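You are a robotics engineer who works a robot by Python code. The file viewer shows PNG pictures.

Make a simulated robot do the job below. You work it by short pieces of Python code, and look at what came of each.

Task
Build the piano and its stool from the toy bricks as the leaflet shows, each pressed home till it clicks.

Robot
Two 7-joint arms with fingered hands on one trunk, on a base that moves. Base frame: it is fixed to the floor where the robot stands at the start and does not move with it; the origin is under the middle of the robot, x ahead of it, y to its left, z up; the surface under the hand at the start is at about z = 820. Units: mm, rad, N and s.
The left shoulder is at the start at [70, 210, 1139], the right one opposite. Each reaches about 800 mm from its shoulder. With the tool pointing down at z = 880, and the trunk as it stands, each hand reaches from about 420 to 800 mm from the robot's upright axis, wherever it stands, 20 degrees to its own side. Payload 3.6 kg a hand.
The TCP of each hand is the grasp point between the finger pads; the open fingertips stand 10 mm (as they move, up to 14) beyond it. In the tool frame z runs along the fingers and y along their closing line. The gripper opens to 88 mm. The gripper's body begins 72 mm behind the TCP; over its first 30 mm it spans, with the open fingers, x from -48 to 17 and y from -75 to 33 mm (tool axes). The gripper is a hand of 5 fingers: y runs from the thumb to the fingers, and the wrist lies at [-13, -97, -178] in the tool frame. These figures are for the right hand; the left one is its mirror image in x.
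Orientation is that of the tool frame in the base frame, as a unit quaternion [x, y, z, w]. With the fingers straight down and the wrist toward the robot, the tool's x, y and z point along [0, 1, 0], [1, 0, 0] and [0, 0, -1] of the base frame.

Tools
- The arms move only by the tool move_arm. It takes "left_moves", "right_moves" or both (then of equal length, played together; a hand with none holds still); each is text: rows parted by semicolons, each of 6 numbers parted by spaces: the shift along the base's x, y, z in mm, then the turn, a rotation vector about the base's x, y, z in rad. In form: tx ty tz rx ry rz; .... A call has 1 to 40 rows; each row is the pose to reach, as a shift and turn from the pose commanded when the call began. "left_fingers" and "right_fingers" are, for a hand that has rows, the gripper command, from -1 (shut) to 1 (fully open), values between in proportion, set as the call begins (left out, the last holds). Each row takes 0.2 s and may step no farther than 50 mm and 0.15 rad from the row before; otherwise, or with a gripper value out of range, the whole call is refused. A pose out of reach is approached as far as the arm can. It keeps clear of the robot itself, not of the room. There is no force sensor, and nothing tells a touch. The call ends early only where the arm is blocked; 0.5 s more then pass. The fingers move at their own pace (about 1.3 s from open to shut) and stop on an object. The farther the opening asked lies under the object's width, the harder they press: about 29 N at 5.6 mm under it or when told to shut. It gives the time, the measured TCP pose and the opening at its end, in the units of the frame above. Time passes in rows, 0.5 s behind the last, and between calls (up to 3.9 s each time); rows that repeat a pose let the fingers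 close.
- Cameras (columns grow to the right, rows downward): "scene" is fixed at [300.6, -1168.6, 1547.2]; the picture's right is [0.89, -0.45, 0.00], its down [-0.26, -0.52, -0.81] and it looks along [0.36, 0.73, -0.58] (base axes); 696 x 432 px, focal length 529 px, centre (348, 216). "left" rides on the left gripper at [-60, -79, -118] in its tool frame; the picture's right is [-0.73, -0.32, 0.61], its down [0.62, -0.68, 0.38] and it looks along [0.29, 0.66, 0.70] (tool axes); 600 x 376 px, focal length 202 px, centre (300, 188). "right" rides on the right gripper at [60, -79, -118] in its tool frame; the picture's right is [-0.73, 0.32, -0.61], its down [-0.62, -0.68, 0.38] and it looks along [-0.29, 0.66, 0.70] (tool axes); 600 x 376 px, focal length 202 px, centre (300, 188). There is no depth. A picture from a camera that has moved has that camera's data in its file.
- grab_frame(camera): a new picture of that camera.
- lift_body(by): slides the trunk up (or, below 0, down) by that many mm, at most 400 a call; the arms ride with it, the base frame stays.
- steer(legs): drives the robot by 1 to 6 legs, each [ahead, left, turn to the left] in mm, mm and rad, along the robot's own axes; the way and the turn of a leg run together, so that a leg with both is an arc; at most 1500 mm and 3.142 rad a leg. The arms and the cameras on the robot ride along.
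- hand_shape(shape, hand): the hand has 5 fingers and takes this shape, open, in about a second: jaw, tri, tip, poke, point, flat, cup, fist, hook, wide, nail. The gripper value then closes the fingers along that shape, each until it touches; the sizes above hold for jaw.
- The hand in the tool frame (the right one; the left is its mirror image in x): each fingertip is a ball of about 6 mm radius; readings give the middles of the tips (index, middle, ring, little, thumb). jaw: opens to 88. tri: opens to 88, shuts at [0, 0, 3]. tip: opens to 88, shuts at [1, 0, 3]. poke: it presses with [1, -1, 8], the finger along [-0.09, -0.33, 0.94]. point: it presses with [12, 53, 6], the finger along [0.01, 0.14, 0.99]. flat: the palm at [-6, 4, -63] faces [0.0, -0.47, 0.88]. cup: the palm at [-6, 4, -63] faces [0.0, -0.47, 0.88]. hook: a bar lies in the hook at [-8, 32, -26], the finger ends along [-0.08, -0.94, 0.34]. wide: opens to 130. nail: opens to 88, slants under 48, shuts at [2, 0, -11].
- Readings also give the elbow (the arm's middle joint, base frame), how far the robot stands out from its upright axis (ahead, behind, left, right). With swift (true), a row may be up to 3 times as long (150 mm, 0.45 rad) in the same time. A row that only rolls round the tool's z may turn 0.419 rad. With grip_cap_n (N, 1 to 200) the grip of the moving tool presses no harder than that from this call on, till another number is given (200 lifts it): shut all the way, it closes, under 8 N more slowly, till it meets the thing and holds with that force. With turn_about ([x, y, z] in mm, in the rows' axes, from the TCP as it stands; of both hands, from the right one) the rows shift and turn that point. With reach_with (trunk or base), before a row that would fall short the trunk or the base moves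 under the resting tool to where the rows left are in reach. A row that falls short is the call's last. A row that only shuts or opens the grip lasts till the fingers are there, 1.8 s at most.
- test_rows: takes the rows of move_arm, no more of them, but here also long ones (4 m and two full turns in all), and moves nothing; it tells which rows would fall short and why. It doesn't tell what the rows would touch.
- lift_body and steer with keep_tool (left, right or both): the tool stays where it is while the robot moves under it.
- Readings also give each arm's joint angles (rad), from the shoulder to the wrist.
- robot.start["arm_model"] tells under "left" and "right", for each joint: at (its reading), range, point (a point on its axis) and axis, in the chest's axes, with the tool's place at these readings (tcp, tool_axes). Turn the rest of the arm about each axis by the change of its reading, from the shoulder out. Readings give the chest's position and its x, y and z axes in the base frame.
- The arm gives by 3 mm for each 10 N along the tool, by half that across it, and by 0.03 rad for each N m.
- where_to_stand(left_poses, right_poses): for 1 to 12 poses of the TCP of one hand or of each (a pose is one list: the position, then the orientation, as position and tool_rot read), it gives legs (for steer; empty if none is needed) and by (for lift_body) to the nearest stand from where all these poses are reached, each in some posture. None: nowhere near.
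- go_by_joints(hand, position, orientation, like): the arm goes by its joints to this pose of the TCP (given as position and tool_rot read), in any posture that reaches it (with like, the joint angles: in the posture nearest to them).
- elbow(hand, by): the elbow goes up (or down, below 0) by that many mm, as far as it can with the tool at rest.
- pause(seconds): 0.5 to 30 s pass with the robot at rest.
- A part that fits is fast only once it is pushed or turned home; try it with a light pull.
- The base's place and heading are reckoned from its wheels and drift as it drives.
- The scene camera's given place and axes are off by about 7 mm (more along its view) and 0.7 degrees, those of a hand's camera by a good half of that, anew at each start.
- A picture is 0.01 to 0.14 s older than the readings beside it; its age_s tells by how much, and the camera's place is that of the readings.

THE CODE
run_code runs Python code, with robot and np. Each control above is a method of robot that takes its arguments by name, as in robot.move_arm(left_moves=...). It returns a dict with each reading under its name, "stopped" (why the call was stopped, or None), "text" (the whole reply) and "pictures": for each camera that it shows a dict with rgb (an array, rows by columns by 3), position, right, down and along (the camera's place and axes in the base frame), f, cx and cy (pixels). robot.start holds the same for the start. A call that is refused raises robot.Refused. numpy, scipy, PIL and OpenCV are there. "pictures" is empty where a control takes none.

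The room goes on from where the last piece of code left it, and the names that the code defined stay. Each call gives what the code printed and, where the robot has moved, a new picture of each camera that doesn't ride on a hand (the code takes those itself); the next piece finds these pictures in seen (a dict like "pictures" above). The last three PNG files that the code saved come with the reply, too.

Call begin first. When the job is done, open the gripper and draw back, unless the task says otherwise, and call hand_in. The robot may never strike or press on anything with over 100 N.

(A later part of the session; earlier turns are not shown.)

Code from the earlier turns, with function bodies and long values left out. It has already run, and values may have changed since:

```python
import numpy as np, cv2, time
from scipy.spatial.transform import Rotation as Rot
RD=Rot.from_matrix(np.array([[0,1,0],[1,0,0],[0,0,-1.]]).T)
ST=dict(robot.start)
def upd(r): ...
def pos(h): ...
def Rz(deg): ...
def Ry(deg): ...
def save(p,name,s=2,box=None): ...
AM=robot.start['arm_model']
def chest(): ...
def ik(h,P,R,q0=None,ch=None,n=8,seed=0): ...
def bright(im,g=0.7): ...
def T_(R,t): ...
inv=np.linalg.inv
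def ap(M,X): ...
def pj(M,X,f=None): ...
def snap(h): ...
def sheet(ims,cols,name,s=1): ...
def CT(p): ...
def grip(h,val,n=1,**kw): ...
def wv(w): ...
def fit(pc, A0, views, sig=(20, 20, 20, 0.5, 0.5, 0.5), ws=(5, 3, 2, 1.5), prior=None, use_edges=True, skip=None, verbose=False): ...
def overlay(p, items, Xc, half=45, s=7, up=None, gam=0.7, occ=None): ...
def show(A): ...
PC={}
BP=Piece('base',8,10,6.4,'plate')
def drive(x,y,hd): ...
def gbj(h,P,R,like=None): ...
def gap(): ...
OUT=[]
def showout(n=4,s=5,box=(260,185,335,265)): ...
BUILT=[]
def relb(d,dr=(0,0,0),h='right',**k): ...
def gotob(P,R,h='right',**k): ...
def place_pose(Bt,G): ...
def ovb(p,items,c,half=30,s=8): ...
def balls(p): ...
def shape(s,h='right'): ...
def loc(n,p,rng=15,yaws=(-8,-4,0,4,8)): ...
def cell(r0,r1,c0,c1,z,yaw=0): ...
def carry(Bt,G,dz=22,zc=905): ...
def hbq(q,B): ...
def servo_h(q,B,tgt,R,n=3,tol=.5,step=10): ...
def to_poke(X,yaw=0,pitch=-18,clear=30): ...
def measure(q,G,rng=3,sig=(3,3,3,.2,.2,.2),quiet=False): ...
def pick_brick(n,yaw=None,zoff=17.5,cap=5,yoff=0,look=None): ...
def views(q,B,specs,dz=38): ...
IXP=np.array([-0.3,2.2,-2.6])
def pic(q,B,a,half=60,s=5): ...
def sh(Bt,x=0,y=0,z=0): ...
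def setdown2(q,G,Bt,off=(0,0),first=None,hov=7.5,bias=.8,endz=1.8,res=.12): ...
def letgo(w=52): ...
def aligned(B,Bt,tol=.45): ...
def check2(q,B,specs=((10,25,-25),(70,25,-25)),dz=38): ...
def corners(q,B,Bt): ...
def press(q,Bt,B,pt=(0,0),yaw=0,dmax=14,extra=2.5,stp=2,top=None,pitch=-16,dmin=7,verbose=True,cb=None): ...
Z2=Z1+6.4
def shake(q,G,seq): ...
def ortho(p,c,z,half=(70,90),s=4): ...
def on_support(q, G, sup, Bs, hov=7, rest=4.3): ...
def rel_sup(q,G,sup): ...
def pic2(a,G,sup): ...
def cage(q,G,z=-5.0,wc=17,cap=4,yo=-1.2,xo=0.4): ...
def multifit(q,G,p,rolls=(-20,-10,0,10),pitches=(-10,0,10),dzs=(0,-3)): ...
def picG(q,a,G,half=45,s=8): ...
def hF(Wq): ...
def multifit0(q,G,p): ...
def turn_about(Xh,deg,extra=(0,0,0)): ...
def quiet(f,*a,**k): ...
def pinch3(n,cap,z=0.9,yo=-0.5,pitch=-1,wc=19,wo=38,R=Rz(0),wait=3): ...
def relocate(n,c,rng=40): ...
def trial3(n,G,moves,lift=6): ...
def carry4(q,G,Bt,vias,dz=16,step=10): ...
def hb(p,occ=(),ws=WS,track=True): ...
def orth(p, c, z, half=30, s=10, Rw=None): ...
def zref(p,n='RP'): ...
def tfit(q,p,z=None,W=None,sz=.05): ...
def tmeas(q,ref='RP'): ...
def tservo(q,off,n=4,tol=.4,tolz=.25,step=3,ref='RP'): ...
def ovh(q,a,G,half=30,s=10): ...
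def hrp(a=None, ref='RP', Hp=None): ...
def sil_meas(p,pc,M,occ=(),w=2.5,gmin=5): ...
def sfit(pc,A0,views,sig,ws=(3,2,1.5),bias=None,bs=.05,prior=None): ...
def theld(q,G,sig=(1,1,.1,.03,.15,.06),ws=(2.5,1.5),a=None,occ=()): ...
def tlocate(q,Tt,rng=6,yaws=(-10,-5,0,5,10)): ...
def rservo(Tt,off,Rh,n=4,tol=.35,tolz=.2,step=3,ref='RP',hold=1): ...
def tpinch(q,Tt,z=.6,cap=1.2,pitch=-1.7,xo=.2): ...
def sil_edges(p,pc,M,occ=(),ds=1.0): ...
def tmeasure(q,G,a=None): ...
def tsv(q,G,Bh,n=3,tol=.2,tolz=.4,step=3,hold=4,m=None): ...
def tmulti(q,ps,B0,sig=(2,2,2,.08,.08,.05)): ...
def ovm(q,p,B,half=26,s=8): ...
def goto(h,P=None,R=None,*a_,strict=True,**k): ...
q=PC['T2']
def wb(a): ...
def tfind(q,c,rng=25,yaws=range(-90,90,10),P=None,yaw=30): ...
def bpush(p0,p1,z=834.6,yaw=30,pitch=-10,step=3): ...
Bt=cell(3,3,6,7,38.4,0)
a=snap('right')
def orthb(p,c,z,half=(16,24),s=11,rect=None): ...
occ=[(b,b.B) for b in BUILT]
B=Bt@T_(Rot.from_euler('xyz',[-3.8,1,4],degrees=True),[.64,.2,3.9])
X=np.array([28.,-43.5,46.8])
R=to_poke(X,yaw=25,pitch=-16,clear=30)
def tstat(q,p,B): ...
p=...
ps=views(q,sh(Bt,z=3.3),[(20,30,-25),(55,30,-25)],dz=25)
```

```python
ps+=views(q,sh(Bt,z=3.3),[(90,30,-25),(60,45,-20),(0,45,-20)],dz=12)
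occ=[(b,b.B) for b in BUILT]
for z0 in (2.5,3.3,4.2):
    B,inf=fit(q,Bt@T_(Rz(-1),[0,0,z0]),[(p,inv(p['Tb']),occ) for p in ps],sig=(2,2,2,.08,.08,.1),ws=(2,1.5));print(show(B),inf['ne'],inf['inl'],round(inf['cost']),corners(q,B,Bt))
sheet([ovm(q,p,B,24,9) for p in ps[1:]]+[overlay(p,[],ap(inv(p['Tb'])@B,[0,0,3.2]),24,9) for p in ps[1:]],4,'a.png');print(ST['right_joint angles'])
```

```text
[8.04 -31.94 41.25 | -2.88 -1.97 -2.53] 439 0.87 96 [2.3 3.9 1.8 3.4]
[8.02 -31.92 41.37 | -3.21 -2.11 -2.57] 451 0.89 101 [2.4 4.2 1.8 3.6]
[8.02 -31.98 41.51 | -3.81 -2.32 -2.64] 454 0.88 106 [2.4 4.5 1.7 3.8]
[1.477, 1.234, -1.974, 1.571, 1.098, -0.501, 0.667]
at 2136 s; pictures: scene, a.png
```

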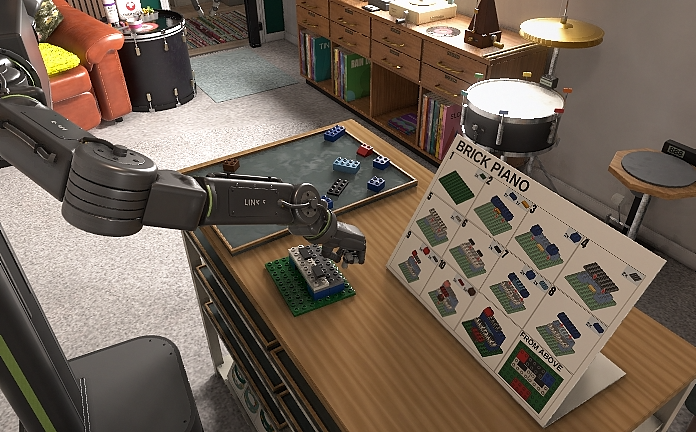

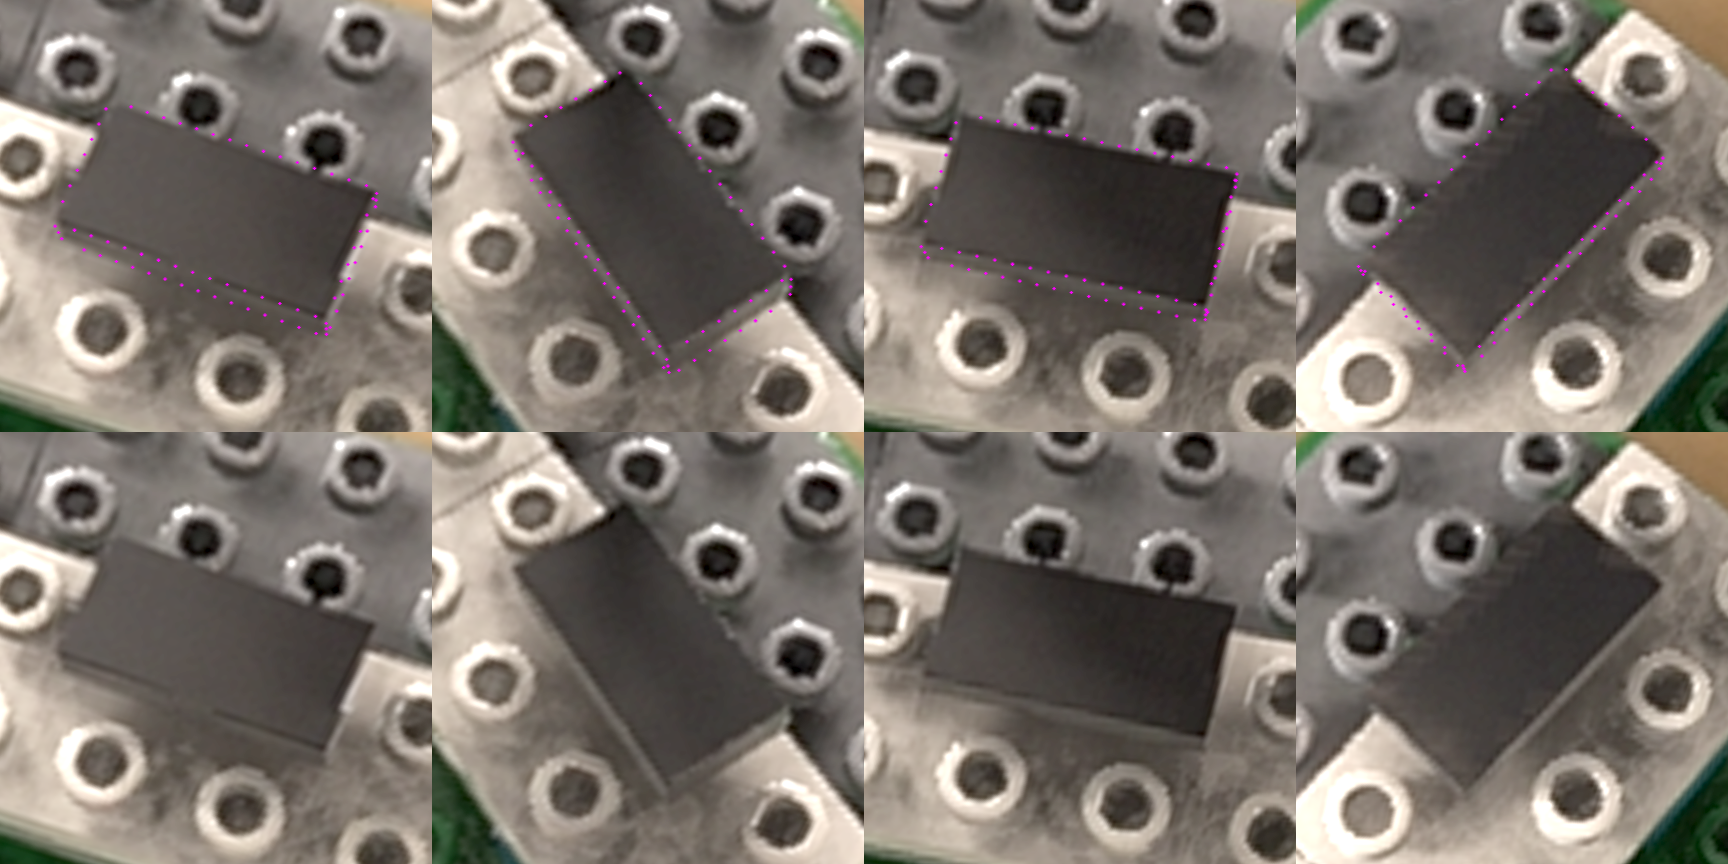

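```python
B=press(q,Bt,B,pt=(0,-1),yaw=10,dmax=9,dmin=8,stp=2)
ps=views(q,Bt,[(10,25,-20),(45,25,-20),(80,25,-20)],dz=25)
B,inf=fit(q,Bt,[(p,inv(p['Tb']),occ) for p in ps],sig=(2,2,2,.08,.08,.1),ws=(2,1.5));print(show(B),inf['ne'],inf['inl'],corners(q,B,Bt))
sheet([ovm(q,p,Bt,30,9) for p in ps]+[overlay(p,[],ap(inv(p['Tb'])@Bt,[0,0,3.2]),30,9) for p in ps],3,'a.png')
```

```text
cmd 3.0 give 0.2 ball [  9.2 -32.6  53.5] [4.7 5.1 4.1 4.4] 0 0.83 
cmd 5.0 give 1.4 ball [  7.7 -32.8  54.2] [4.6 5.2 4.  4.6] 0 0.89 
cmd 7.0 give 1.3 ball [  7.9 -32.6  52.2] [2.2 2.2 2.  2. ] 0 0.79 
cmd 9.0 give 3.3 ball [  9.1 -32.1  51.3] [2.  1.8 1.9 1.7] 0 0.82 
cmd 11.0 give 4.9 ball [  8.7 -32.   50.9] [1.8 1.1 1.4 0.7] 0 0.81 
cmd 13.0 give 7.1 ball [  9.1 -31.9  51.2] [ 0.5 -0.7  0.3 -0.9] 0 0.8 
cmd 15.0 give 8.4 ball [  8.7 -31.9  50.5] [-0.3 -0.  -0.2  0.1] 0 0.81 
cmd 15.8 give 9.3 ball [  8.7 -31.9  50.6] [ 0.1 -0.2  1.   0.7] 0 0.85 
max give 9.3 [-0.8 -0.4 -0.4  0. ] 0 plate moved [2.6 1.6 0.5 0.2]
re-found base {'ns': 62, 'inl': 0.79} shift 1.1
[7.91 -32.04 37.92 | -1.27 1.50 -0.28] 213 0.93 [-1.  -0.3 -0.6  0.1]
at 2157 s; pictures: scene, a.png
```

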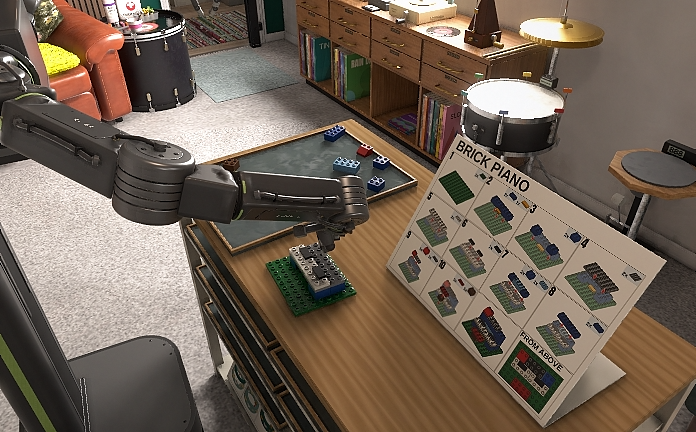

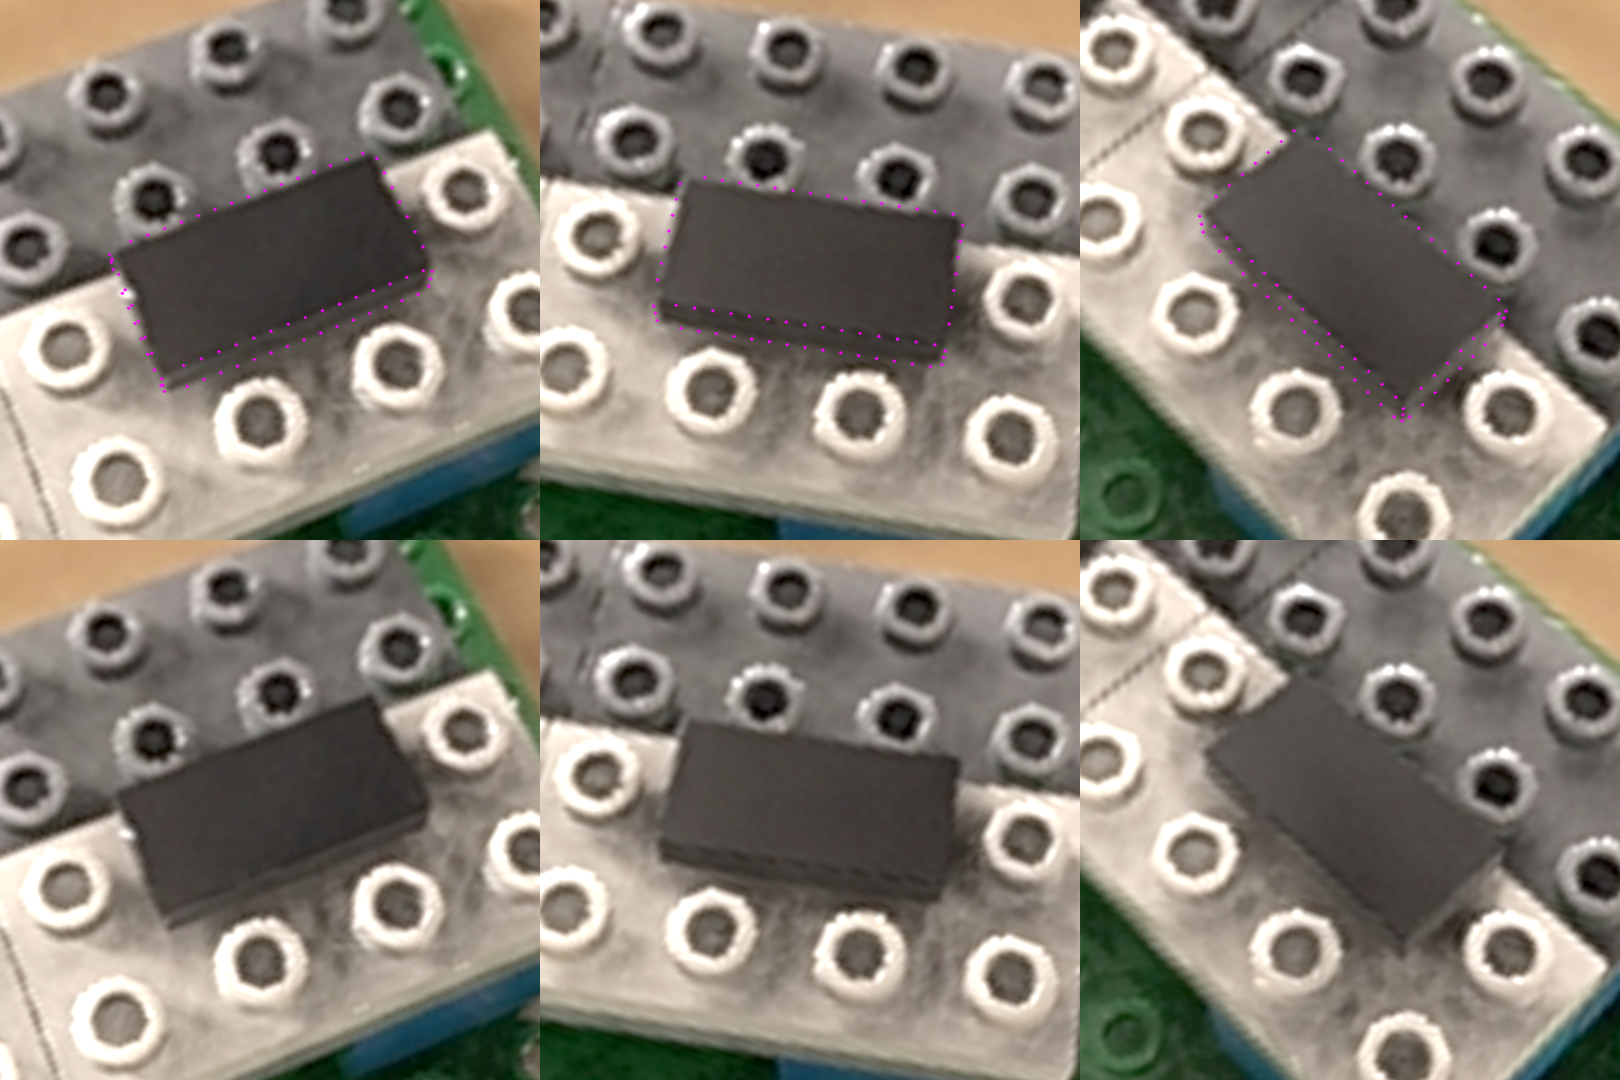

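```python
q.B=Bt.copy();BUILT.append(q)
gotob([0,0,110],Rz(30),step=25,astep=.14)
print(ST['right_joint angles'])
```

```text
[1.55, 1.388, -1.918, 1.777, 1.634, -0.578, -0.23]
at 2159 s; pictures: scene
```

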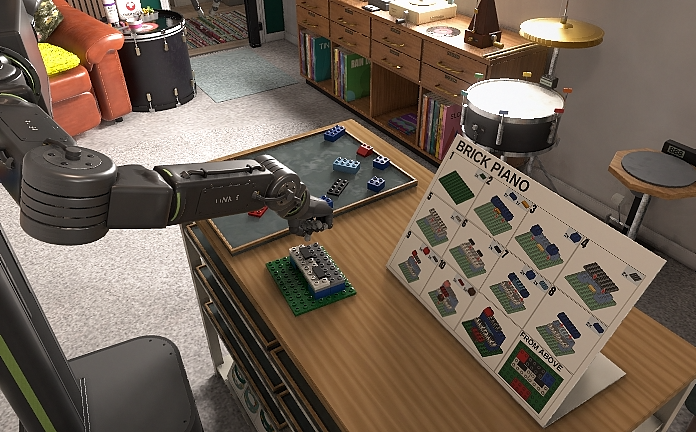

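```python
goto('right',[600,-400,960],Rz(10)*RD,step=25)
shape('tri');grip('right',wv(46),2,grip_cap_n=5)
print(ST['robot x, y, heading'],pos('left'))
drive(95,-60,48);print(pos('right'),ST['chest'] if 'chest' in ST else [k for k in ST])
```

```text
[91.8, -73.0, -0.003] [ 600.9  215.4 1181.7]
base [99.9, -56.8, 0.823]
[684.6  90.1 960.2] ['stopped', 'text', 'clock', 'left_position', 'left_tool_rot', 'left_grip_width', 'left_shape', 'left_fingertips', 'left_joint angles', 'left_elbow', 'right_position', 'right_tool_rot', 'right_grip_width', 'right_shape', 'right_fingertips', 'right_joint angles', 'right_elbow', 'trunk travel left (down, up)', 'robot x, y, heading', 'stands out', 'chest position', 'chest axes', 'pictures', 'arm_model', "right joints allow a turn about the tool's z of", "left joints allow a turn about the tool's z of", 'left hand out of reach, approached as far as the arm can', 'cut short', 'right hand out of reach, approached as far as the arm can']
at 2166 s; pictures: scene
```

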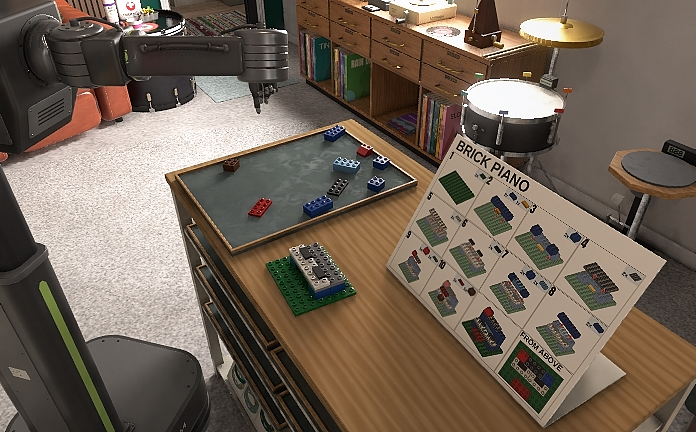

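```python
print(ST['chest position'],ST['trunk travel left (down, up)'],ST['right_joint angles'])
for P,yw in [([860,-213,845],25),([925,-126,845],20),([836,-100,845],41),([917,-52,845],18),([888,75,845],31),([615,-390,870],90),([615,-437,870],0),([615,-490,870],0)]:
    print(P,yw,goto('right',P,Rz(yw)*RD,test=True)[:260].split('right fingertips')[0])
```

```text
[99.9, -57.0, 1231.0] [-765.0, 175.0] [1.569, 1.333, -1.864, 1.957, 1.047, -0.745, 0.688]
[860, -213, 845] 25 every row is in reach

[925, -126, 845] 20 every row is in reach

[836, -100, 845] 41 every row is in reach

[917, -52, 845] 18 every row is in reach

[888, 75, 845] 31 every row is in reach

[615, -390, 870] 90 every row is in reach

[615, -437, 870] 0 every row is in reach

[615, -490, 870] 0 every row is in reach

at 2166 s; pictures: scene
```

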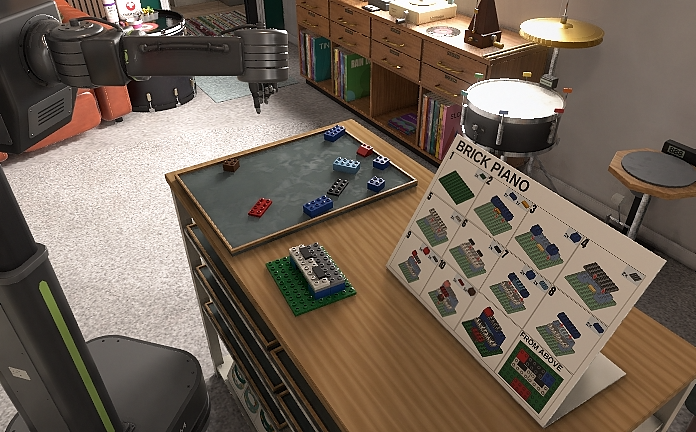

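```python
goto('right',[620,-420,940],Rz(15)*RD,step=40,astep=.12,hold=1)
a=snap('right');print(BP.W[:3,3]);H=hb(a);print(a['bw'],a['inf'],ST['right_joint angles'])
im1=ovb(a,[(b,b.B,(255,255,0)) for b in BUILT],np.array([0,0,30.]),70,5)
goto('right',[870,-150,930],Rz(22)*RD,step=40,astep=.12,hold=1);a=snap('right');print(ST['right_joint angles'])
for n in ['b3','b4','LB','SL','K']:
    print(n,show(PC[n].W));loc(n,a,15)
save(ortho(a,(860,-120),846,(110,130),3),'b.png');sheet([im1],1,'a.png')
```

```text
[ 585.27  -436.868  818.6  ]
re-found base {'ns': 54, 'inl': 0.83} shift 9.9
[ 577.966 -443.573  818.866    0.004] {'ns': 54, 'inl': 0.83} [1.358, 2.55, -1.99, 1.869, 1.868, -0.38, -0.389]
[0.981, 1.545, -1.356, 1.358, 1.379, -0.586, 0.408]
b3 [930.90 -126.08 828.00 | 0.00 0.00 20.00]
b3 [922.61 -139.95 824.87 | -0.09 -0.08 26.19] sc 0.80 150 4 0.99 [0.369 0.238 0.645]
b4 [865.00 -213.00 826.00 | 0.00 0.00 25.00]
b4 [858.93 -226.97 822.62 | -0.14 -0.20 27.92] sc 0.82 150 4 0.95 [0.077 0.326 0.556]
LB [835.64 -99.97 825.82 | -0.12 -0.03 41.52]
LB [833.29 -111.23 826.47 | -0.07 -0.03 40.50] sc 0.84 186 8 1.0 [0.073 0.069 0.255]
SL [919.46 -65.75 823.70 | -0.03 -0.00 18.22]
SL [915.71 -60.48 824.77 | 0.01 -0.01 17.90] sc 0.74 151 2 0.86 [0.527 0.089 0.723]
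K [775.42 -174.94 824.98 | 0.04 -0.02 -48.24]
K [772.29 -184.98 822.57 | -0.01 0.07 -48.89] sc 0.68 111 2 0.89 [0.15  0.078 0.778]
at 2173 s; pictures: scene, b.png, a.png
```

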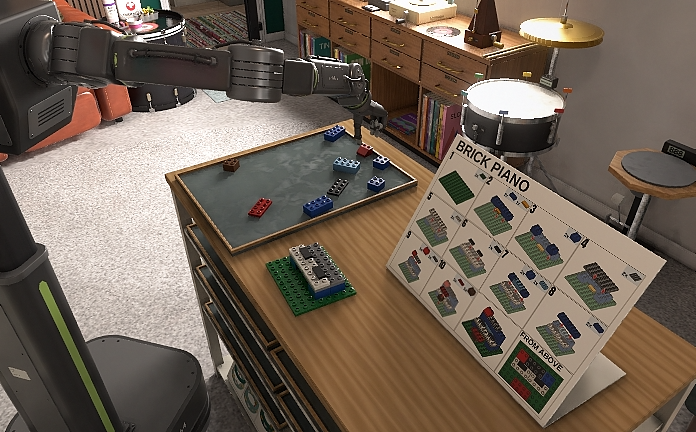

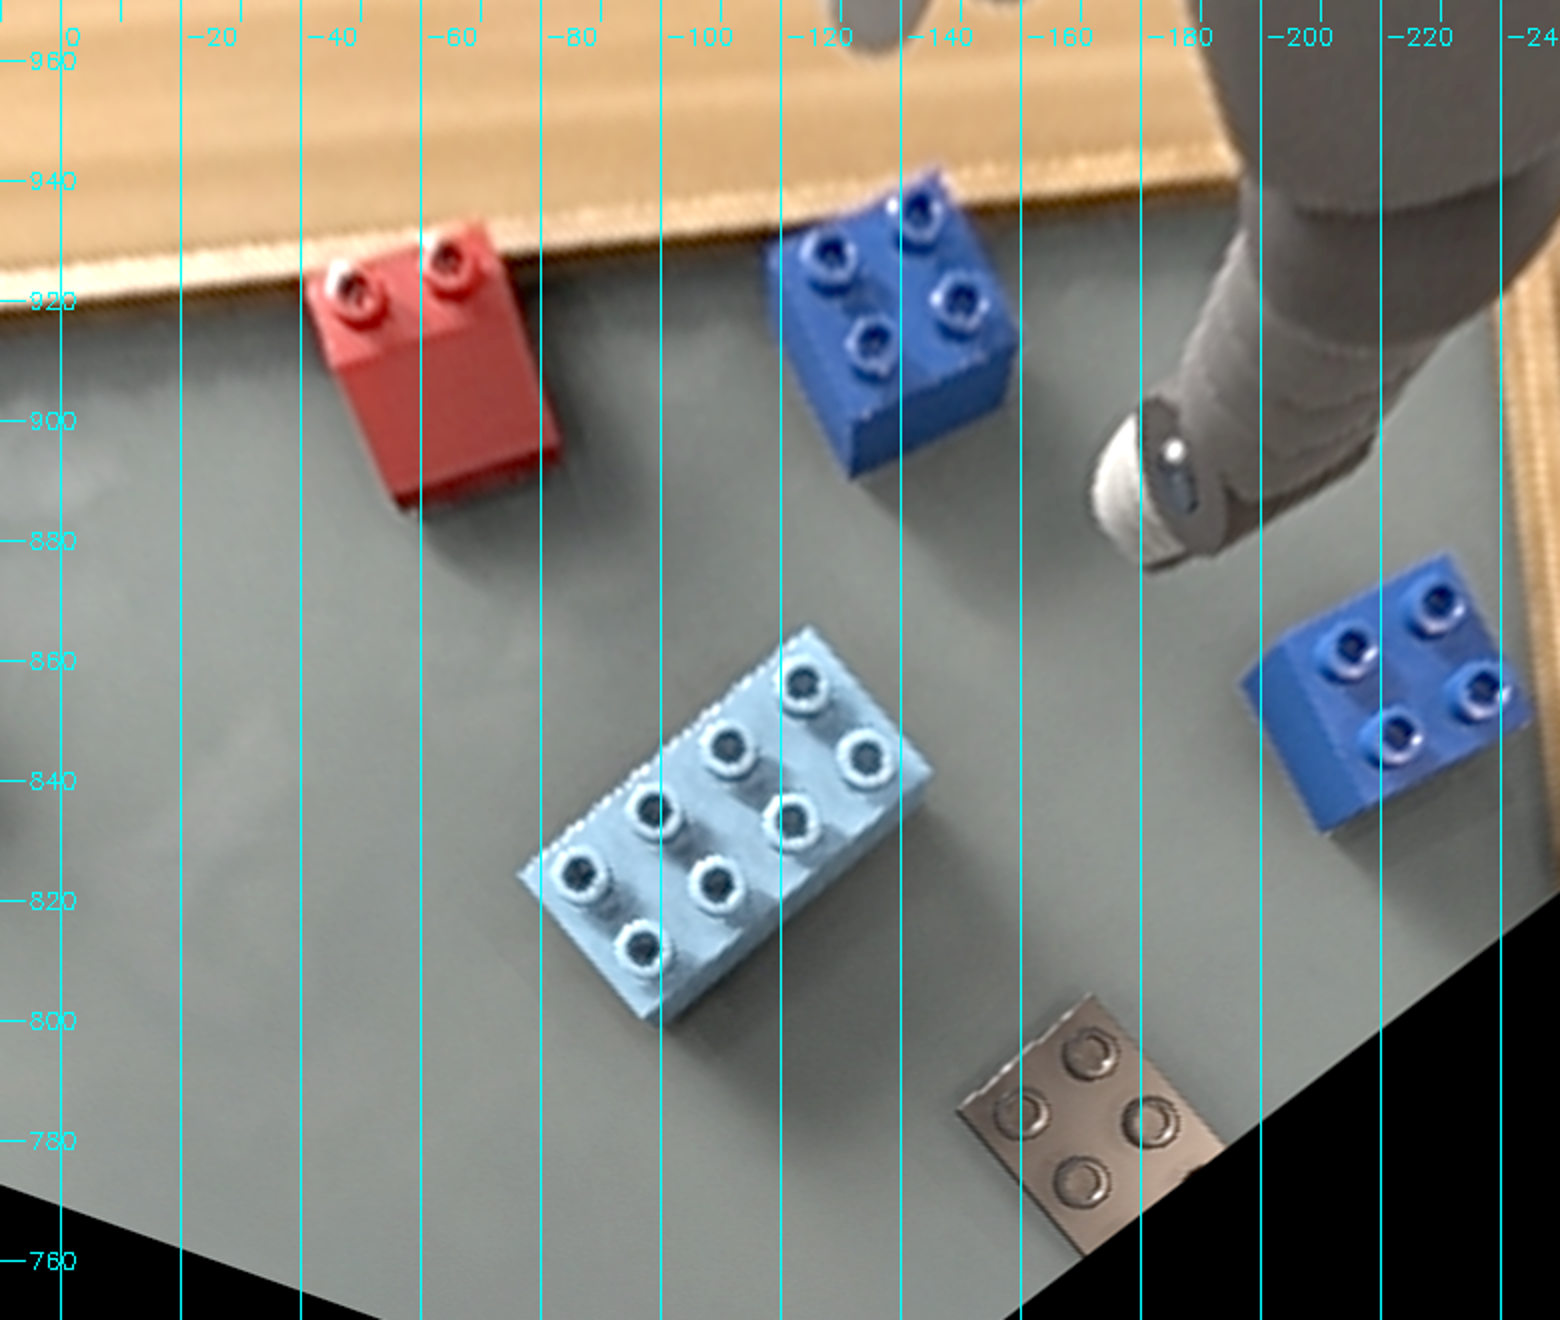

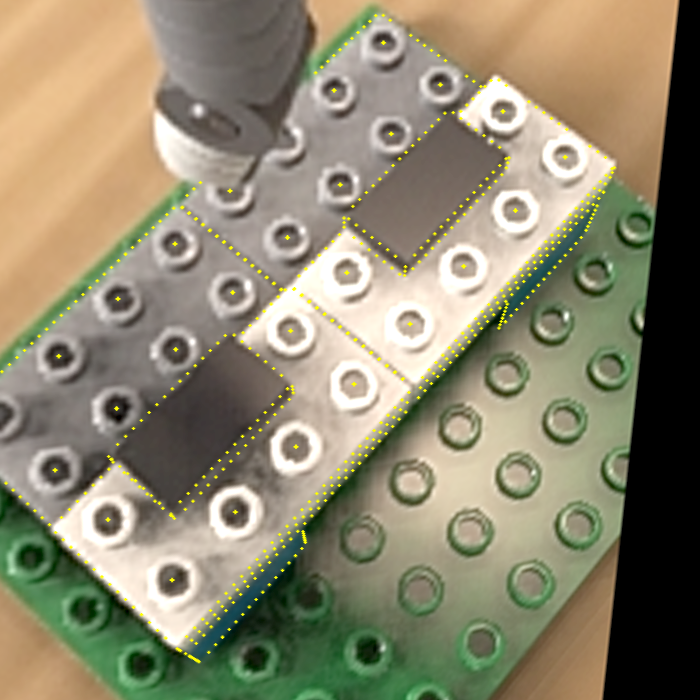

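```python
HOME=np.array([574.7,-443.7]);BP.W=T_(Rz(a['bw'][3]) if 'bw' in a else Rz(0),[578,-443.6,818.6])
for n in ['B3','RP','BR']:PC[n].W[:2,3]+=[-4,-8]
PC['B4'].W[:2,3]+=[-3,-11]
q,G=pick_brick('b4');print(gap(),ST['right_fingertips'])
Bt=cell(1,2,1,2,Z2,90)
P,R=place_pose(sh(Bt,z=30),G);print(goto('right',ap(BP.W,P),Rot.from_matrix(BP.W[:3,:3])*R*RD,test=True)[:200])
```

```text
b4 [856.29 -225.42 824.95 | -0.11 -0.04 27.70] sc 0.72 142 4 0.95 [0.197 0.139 0.419]
b4 [856.26 -225.42 824.99 | -0.11 -0.05 27.70] sc 0.74 143 4 0.94 [0.196 0.139 0.417]
b4 [857.02 -225.14 824.84 | -0.19 -0.02 27.71] sc 0.68 111 4 0.97 [0.26  0.157 0.374]
b4 [857.44 -225.33 825.38 | -0.12 -0.01 27.86] sc 0.62 100 3 0.92 [0.341 0.187 0.497]
b4 [857.39 -224.38 825.39 | -0.03 -0.03 27.47] sc 0.64 100 3 0.94 [0.323 0.177 0.47 ]
hand in piece [0.36 0.30 17.54 | -0.11 -0.08 0.43]
shut 2180.2 26.8 26.9 [-0.63 -0.55 -18.35 | 0.77 -1.19 0.68] 2 0.98 [ 17.9  19.4 -22. ] [3.2 2.7 3.3]
up8 2181.1 26.8 26.9 [-1.35 -0.14 -17.49 | 1.64 -0.77 0.41] 2 0.93 [ 17.9  19.4 -22. ] [3.2 2.7 3.3]
26.9 [[6.9, 17.9, 3.2], [-6.9, 19.4, 2.7], [-21.2, -5.2, -54.2], [-31.9, -4.9, -58.1], [0.5, -22.0, 3.3]]
every row is in reach
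right fingertips at the last pose, as now bent (base frame): [[603.0, -377.0, 895.0], [617.0, -376.0, 895.0], [629.0, -399.0, 953.0], [639.0, -399.0, 957.0], [610.0, -417.0, 896.
at 2181 s; pictures: scene, a.png
```

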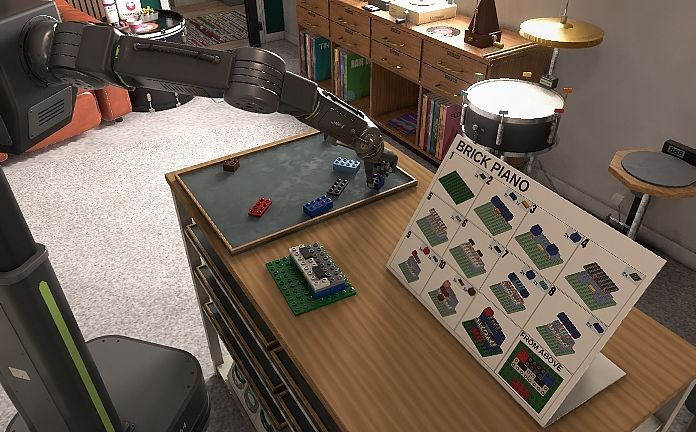

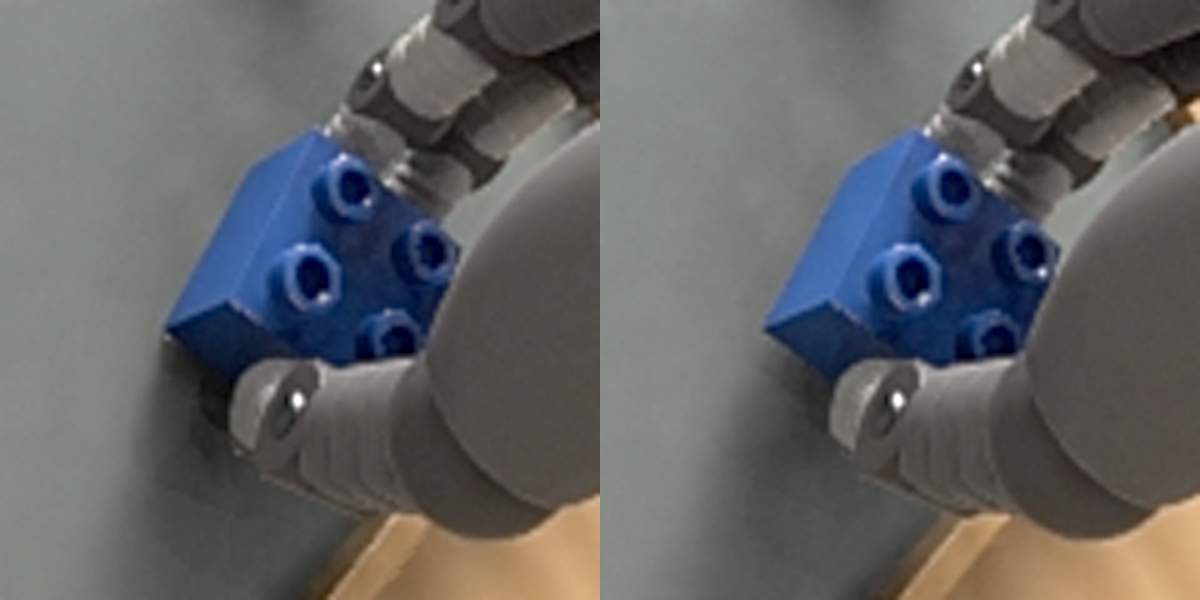

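```python
carry(sh(Bt,2.5,0),G,dz=28);m=measure(q,G);G=m[1];print(ST['right_joint angles'])
sheet([pic(q,m[3],m[0],50,6)],1,'a.png')
```

```text
t 2185.7 gap 28.2 G [-1.91 -0.63 -16.83 | -1.01 0.55 -0.18] 2 0.95  B [33.87 46.85 60.84 | -2.65 1.45 89.14] 46 0.84 [ 580.1 -443.9  819.4    0.1]
[1.463, 2.225, -2.1, 1.421, 2.478, -1.105, -2.002]
at 2186 s; pictures: scene, a.png
```

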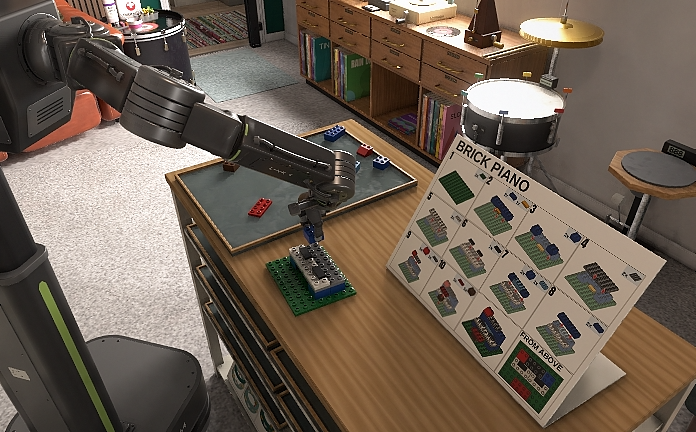

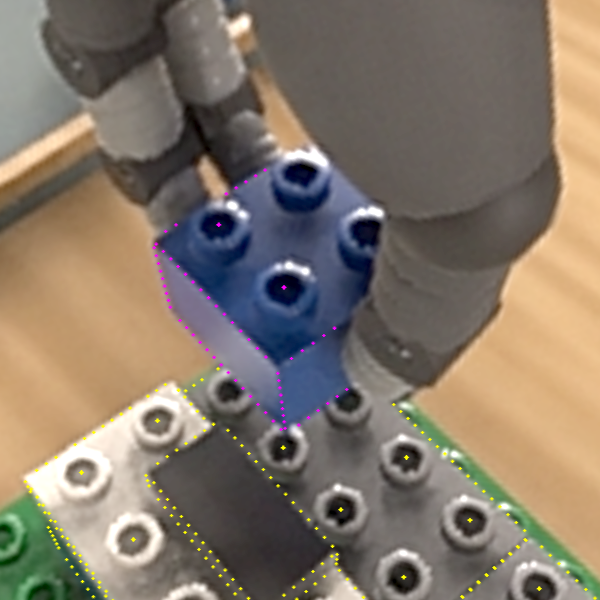

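```python
OUT.clear()
p,B=setdown2(q,G,Bt,off=(2,0),first=m[0]);print(show(B),gap())
letgo(50);B=check2(q,sh(Bt,z=3.3));print(aligned(B,Bt));OUT.clear()
```

```text
sv 2 [33.89 47.56 40.24 | -0.11 -0.11 90.25] [ 578.9 -443.1  820.9   -0.1]
  slip [-0.24 -0.49 0.24 | 0.62 -0.13 1.90] 2
  sv 4 [32.95 48.64 38.02 | 0.06 0.24 89.79] [ 577.5 -443.   819.8    0.3]
  down [32.81 48.46 36.79 | -0.02 0.26 89.60] slip [ 0.1 -0.   0.1] [ 578.1 -443.3  819.7    0.4]
  down [33.13 46.93 35.53 | 0.04 0.31 89.46] slip [0.1 0.3 0.1] [ 576.  -442.2  819.3    0.7]
  down [32.93 47.00 34.94 | -0.07 0.18 89.45] slip [0.2 0.1 0.3] [ 576.4 -442.5  819.1    0.7]
  down [32.92 46.95 34.95 | -0.11 0.18 89.44] slip [0.2 0.2 0.3] [ 576.5 -442.4  819.     0.7]
  down [32.79 47.27 34.01 | -0.17 0.22 89.43] slip [ 0.3 -0.1  0.6] [ 576.3 -443.1  819.8    0.6]
[33.17 47.92 34.01 | 0.17 -0.76 89.56] 27.7
check [31.80 48.13 36.30 | 0.69 -5.21 90.10] corners(++,+-,-+,--) [5.94 5.56 3.05 2.67] 8 0.94 [ 576.1 -443.1  819.9    0.7]
True
at 2202 s; pictures: scene, a.png
```

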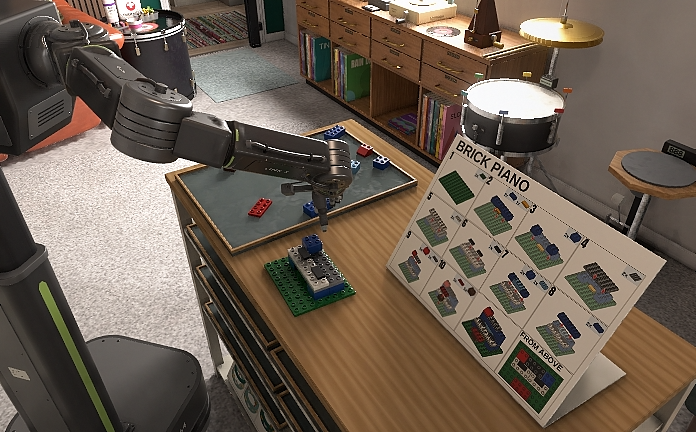

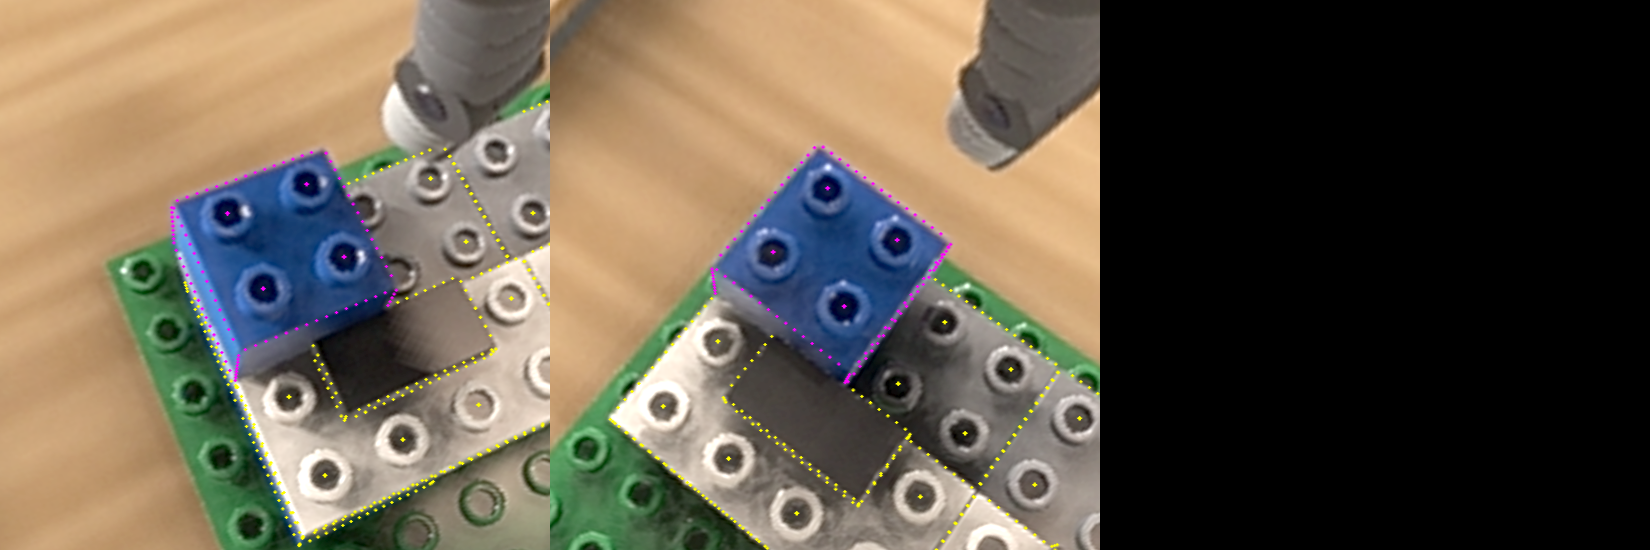

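```python
B=press(q,Bt,B,pt=(0,0),yaw=10,dmax=4,dmin=3,stp=1.5)
B=check2(q,B)
```

```text
OFF TARGET [ 6.727  1.656 -3.104] None [1.37, 2.567, -2.122, 1.887, 2.826, -0.248, -1.562] 01, 1.0]]
Traceback (most recent call last):
  File "code173", line 17, in press
    if ST['right_shape']!='poke':to_poke(X,yaw,pitch)
                                 ~~~~~~~^^^^^^^^^^^^^
  File "code136", line 12, in to_poke
    gotob(np.array(X)+[0,0,clear]-R.apply(IXP),R,step=20,astep=.14)
    ~~~~~^^^^^^^^^^^^^^^^^^^^^^^^^^^^^^^^^^^^^^^^^^^^^^^^^^^^^^^^^^
  File "code90", line 8, in gotob
    def gotob(P,R,h='right',**k): return goto(h,ap(BP.W,P),Rot.from_matrix(BP.W[:3,:3])*R*RD,**k)
                                         ~~~~^^^^^^^^^^^^^^^^^^^^^^^^^^^^^^^^^^^^^^^^^^^^^^^^^^^^
  File "code256", line 4, in goto
    if strict and not k.get('test') and P is not None and np.linalg.norm(pos(h)-P)>7: raise RuntimeError('off target')
                                                                                      ^^^^^^^^^^^^^^^^^^^^^^^^^^^^^^^^
RuntimeError: off target
at 2205 s; pictures: scene
```

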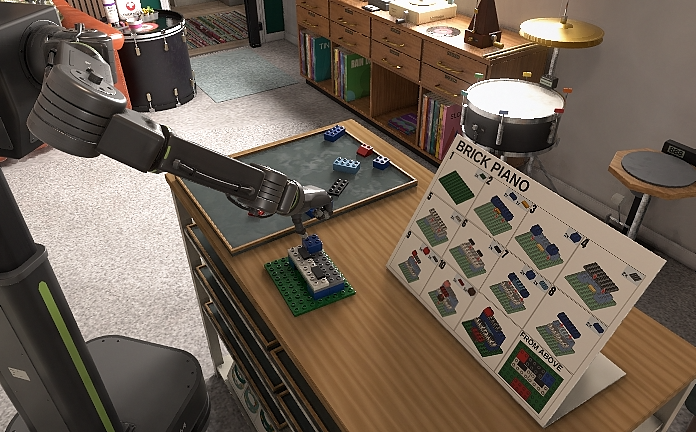

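```python
print(np.array(AM['right']['range']).round(2).tolist(),pos('right'),ST['right_joint angles'])
c,Rc=chest();print(c,Rc.round(2))
X=np.array([610,-420,880.])
for hd in [48,35,20,0]:
    Rc2=Rz(hd-47.2).as_matrix()@Rc
    for yw,pt in [(10,-16),(-15,-16),(0,0),(70,0)]:
        o=ik('right',X,Rz(yw)*Ry(pt)*RD,[1.2,1.2,-1.4,1.9,1.1,-.9,.5],ch=(c,Rc2),n=1)[0];print(hd,yw,pt,o[0],o[1],o[2].round(2),o[3].round(0))
for hd in [35,28,20]:
    Rc2=Rz(hd-47.2).as_matrix()@Rc
    for P,yw in [([923,-140,845],26),([833,-111,845],41),([915,-60,845],18),([885,64,845],31)]:
        o=ik('right',P,Rz(yw)*RD,[1.2,1.2,-1.4,1.9,1.1,-.9,.5],ch=(c-[0,0,60],Rc2),n=1)[0];print(hd,P,o[0],o[1],o[2].round(2))
```

```text
[[-1.15, 2.97], [-0.4, 2.57], [-2.57, 2.57], [0.03, 2.51], [-2.86, 2.86], [-1.41, 1.41], [-3.0, 3.0]] [ 614.2 -395.2  915.6] [1.37, 2.567, -2.122, 1.887, 2.826, -0.248, -1.562]
[  97.9  -56.7 1221.3] [[ 0.68 -0.73  0.  ]
 [ 0.73  0.68  0.  ]
 [-0.    0.    1.  ]]
48 10 -16 8.2 0.0 [ 1.4   2.54 -2.31  1.88 -1.57 -0.19  3.  ] [ 278. -454. 1243.]
48 -15 -16 0.0 0.23 [ 1.12  2.33 -2.34  2.05 -0.59 -0.69  2.57] [ 351. -444. 1287.]
48 0 0 0.0 0.19 [ 1.14  2.38 -2.17  1.91  0.01 -0.14  1.81] [ 339. -444. 1293.]
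48 70 0 0.0 0.2 [ 1.63  2.36 -2.11  1.39  2.36 -1.06 -1.73] [ 338. -452. 1194.]
35 10 -16 0.0 0.23 [ 1.54  2.33 -2.26  1.93 -0.34 -0.1   1.71] [ 248. -497. 1208.]
35 -15 -16 0.0 0.41 [ 0.93  2.03 -2.04  2.11 -0.4  -0.79  2.44] [ 355. -481. 1280.]
35 0 0 0.0 0.48 [ 0.9   2.09 -1.88  1.97  0.1  -0.27  1.82] [ 347. -480. 1294.]
35 70 0 0.0 0.42 [ 1.68  2.08 -2.14  1.47  2.3  -0.98 -1.6 ] [ 330. -491. 1192.]
20 10 -16 0.0 0.57 [ 0.96  1.82 -1.82  1.95 -0.68 -0.33  2.29] [ 294. -532. 1244.]
20 -15 -16 0.0 0.42 [ 0.54  1.75 -1.43  2.09 -0.16 -0.83  2.17] [ 328. -523. 1246.]
20 0 0 0.0 0.56 [ 0.43  1.8  -1.21  1.95  0.47 -0.4   1.46] [ 328. -520. 1266.]
20 70 0 0.0 0.35 [ 0.88  1.64 -1.49  1.46  2.52 -0.83 -1.62] [ 344. -518. 1219.]
0 10 -16 0.0 0.69 [ 0.39  1.31 -0.85  1.82  0.53 -0.39  0.82] [ 220. -557. 1135.]
0 -15 -16 0.0 0.51 [ 0.39  1.2  -0.85  1.94  0.15 -0.9   1.37] [ 232. -545. 1108.]
0 0 0 0.0 0.64 [ 0.79  1.25 -1.16  1.79  0.82 -0.77  0.77] [ 259. -549. 1144.]
0 70 0 0.0 0.36 [ 1.01  1.1  -1.28  1.25  2.05 -1.06 -1.34] [ 309. -527. 1142.]
35 [923, -140, 845] 0.0 0.61 [ 1.08  0.87 -1.01  0.65  1.37 -0.79 -0.19]
35 [833, -111, 845] 0.0 0.68 [ 0.9   1.16 -1.07  1.28  1.4  -0.74 -0.05]
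35 [915, -60, 845] 0.0 0.63 [ 1.15  0.78 -1.19  0.75  1.12 -0.79  0.32]
35 [885, 64, 845] 0.0 0.6 [ 1.2   0.54 -1.18  0.63  1.13 -0.79  0.17]
28 [923, -140, 845] 1.8 0.18 [ 1.25  0.54 -1.06  0.21  1.46 -0.77 -0.46]
28 [833, -111, 845] 0.0 0.64 [ 1.06  0.96 -1.18  1.16  1.38 -0.77 -0.09]
28 [915, -60, 845] 0.1 0.35 [ 1.23  0.46 -1.04  0.38  1.07 -0.78  0.08]
28 [885, 64, 845] 7.5 0.17 [ 1.3   0.21 -1.26  0.2   1.34 -0.71 -0.1 ]
20 [923, -140, 845] 22.2 0.16 [ 1.31  0.37 -1.34  0.2   1.64 -0.71 -0.42]
20 [833, -111, 845] 0.0 0.61 [ 1.15  0.71 -1.23  0.98  1.39 -0.8  -0.19]
20 [915, -60, 845] 20.7 0.16 [ 1.31  0.22 -1.31  0.2   1.31 -0.69  0.01]
20 [885, 64, 845] 32.6 0.16 [ 1.3   0.05 -1.17  0.2   1.18 -0.69 -0.08]
at 2205 s; pictures: none, as the robot has not moved
```

```python
def turn(hd,**k):
    h0=ST['robot x, y, heading'][2];upd(robot.steer(legs=[[0,0,float(np.radians(hd)-h0)]],**k));print('base',ST['robot x, y, heading'],pos('right'))
turn(28)
P=pos('right').copy();P[2]=960
gbj('right',[560,-440,975],Rz(5)*RD,[.7,1.9,-1.5,1.95,.3,-.35,1.6]);print(ST['right_joint angles'],pos('right'),ST['chest position'])
goto('right',[620,-420,935],Rz(10)*RD,step=30,hold=1);a=snap('right');b0=BP.W[:2,3].copy();hb(a,occ=[(q,inv(CT(a))@BP.W@B)]);print(a['bw'],a['inf']);HOME=HOME+a['bw'][:2]-b0
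sheet([ovb(a,[(b,b.B,(255,255,0)) for b in BUILT]+[(q,B,(255,0,255))],np.array([0,0,30.]),70,5)],1,'a.png')
```

```text
base [101.2, -55.0, 0.483] [ 472.4 -548.1  914.1]
[0.684, 2.323, -1.534, 2.173, 0.883, -0.134, 1.011] [ 560.4 -438.6  974.5] [99.2, -57.0, 1219.8]
[ 577.968 -441.102  820.379    1.033] {'ns': 46, 'inl': 0.81}
at 2210 s; pictures: scene, a.png
```

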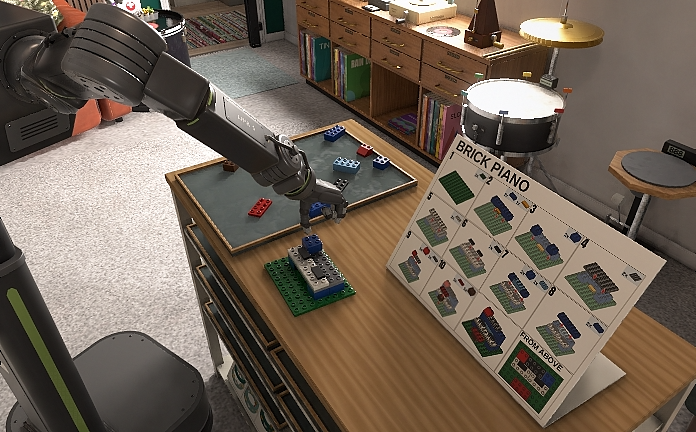

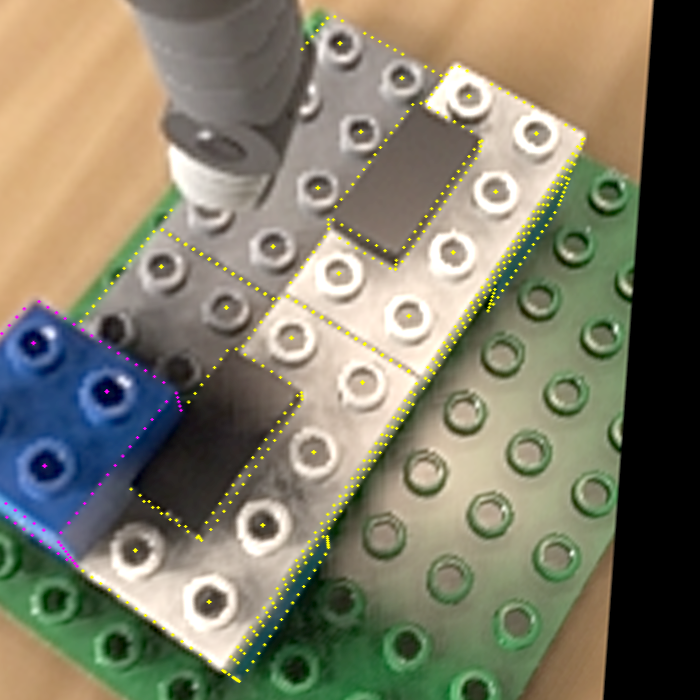

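```python
print(ST['right_elbow'],ST['right_joint angles'])
upd(robot.elbow(hand='right',by=-70));print(ST['right_elbow'],ST['right_joint angles'])
B=press(q,Bt,B,pt=(0,0),yaw=5,dmax=4,dmin=3,stp=1.5);print(ST['right_joint angles'])
B=check2(q,B)
```

```text
[330.7, -491.1, 1328.4] [0.565, 2.08, -1.405, 1.981, 0.913, -0.127, 0.974]
[285.2, -516.6, 1264.2] [1.169, 2.084, -1.719, 1.983, 1.276, -0.417, 0.415]
cmd 5.5 give 0.4 ball [33.2 46.2 62.4] [ 4.6  1.8  1.2 -1.6] 1 0.91 
cmd 7.0 give 0.6 ball [32.7 46.8 61. ] [4.5 3.4 2.1 1.1] 1 0.87 
cmd 8.5 give 1.8 ball [32.8 46.7 60.8] [4.5 3.3 2.2 1. ] 1 0.92 
cmd 10.0 give 2.8 ball [32.9 47.4 60.1] [4.2 2.9 2.5 1.2] 1 0.86 
cmd 11.4 give 2.9 ball [33.  47.8 58.8] [4.2 2.2 3.4 1.4] 1 0.84 
cmd 12.6 give 3.7 ball [35.  46.8 59.4] [4.1 1.7 3.9 1.5] 2 0.88 
cmd 13.4 give 3.7 ball [32.8 47.6 59.3] [0.8 2.  1.3 2.5] 1 0.86 
cmd 14.2 give 4.6 ball [32.3 47.3 58.7] [0.9 1.9 1.3 2.3] 2 0.85 
re-found base {'ns': 26, 'inl': 0.93} shift 6.3
max give 4.6 [ 0.1 -0.2 -0.6 -0.9] 4 plate moved [-6.  -1.4 -1.7  0.1]
[1.759, 2.306, -2.258, 2.126, 0.405, -0.382, 0.906]
check [32.10 48.12 32.42 | -0.59 0.02 89.86] corners(++,+-,-+,--) [0.25 0.58 0.26 0.59] 8 1.0 [ 572.8 -442.6  819.9    1. ]
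at 2235 s; pictures: scene, a.png
```

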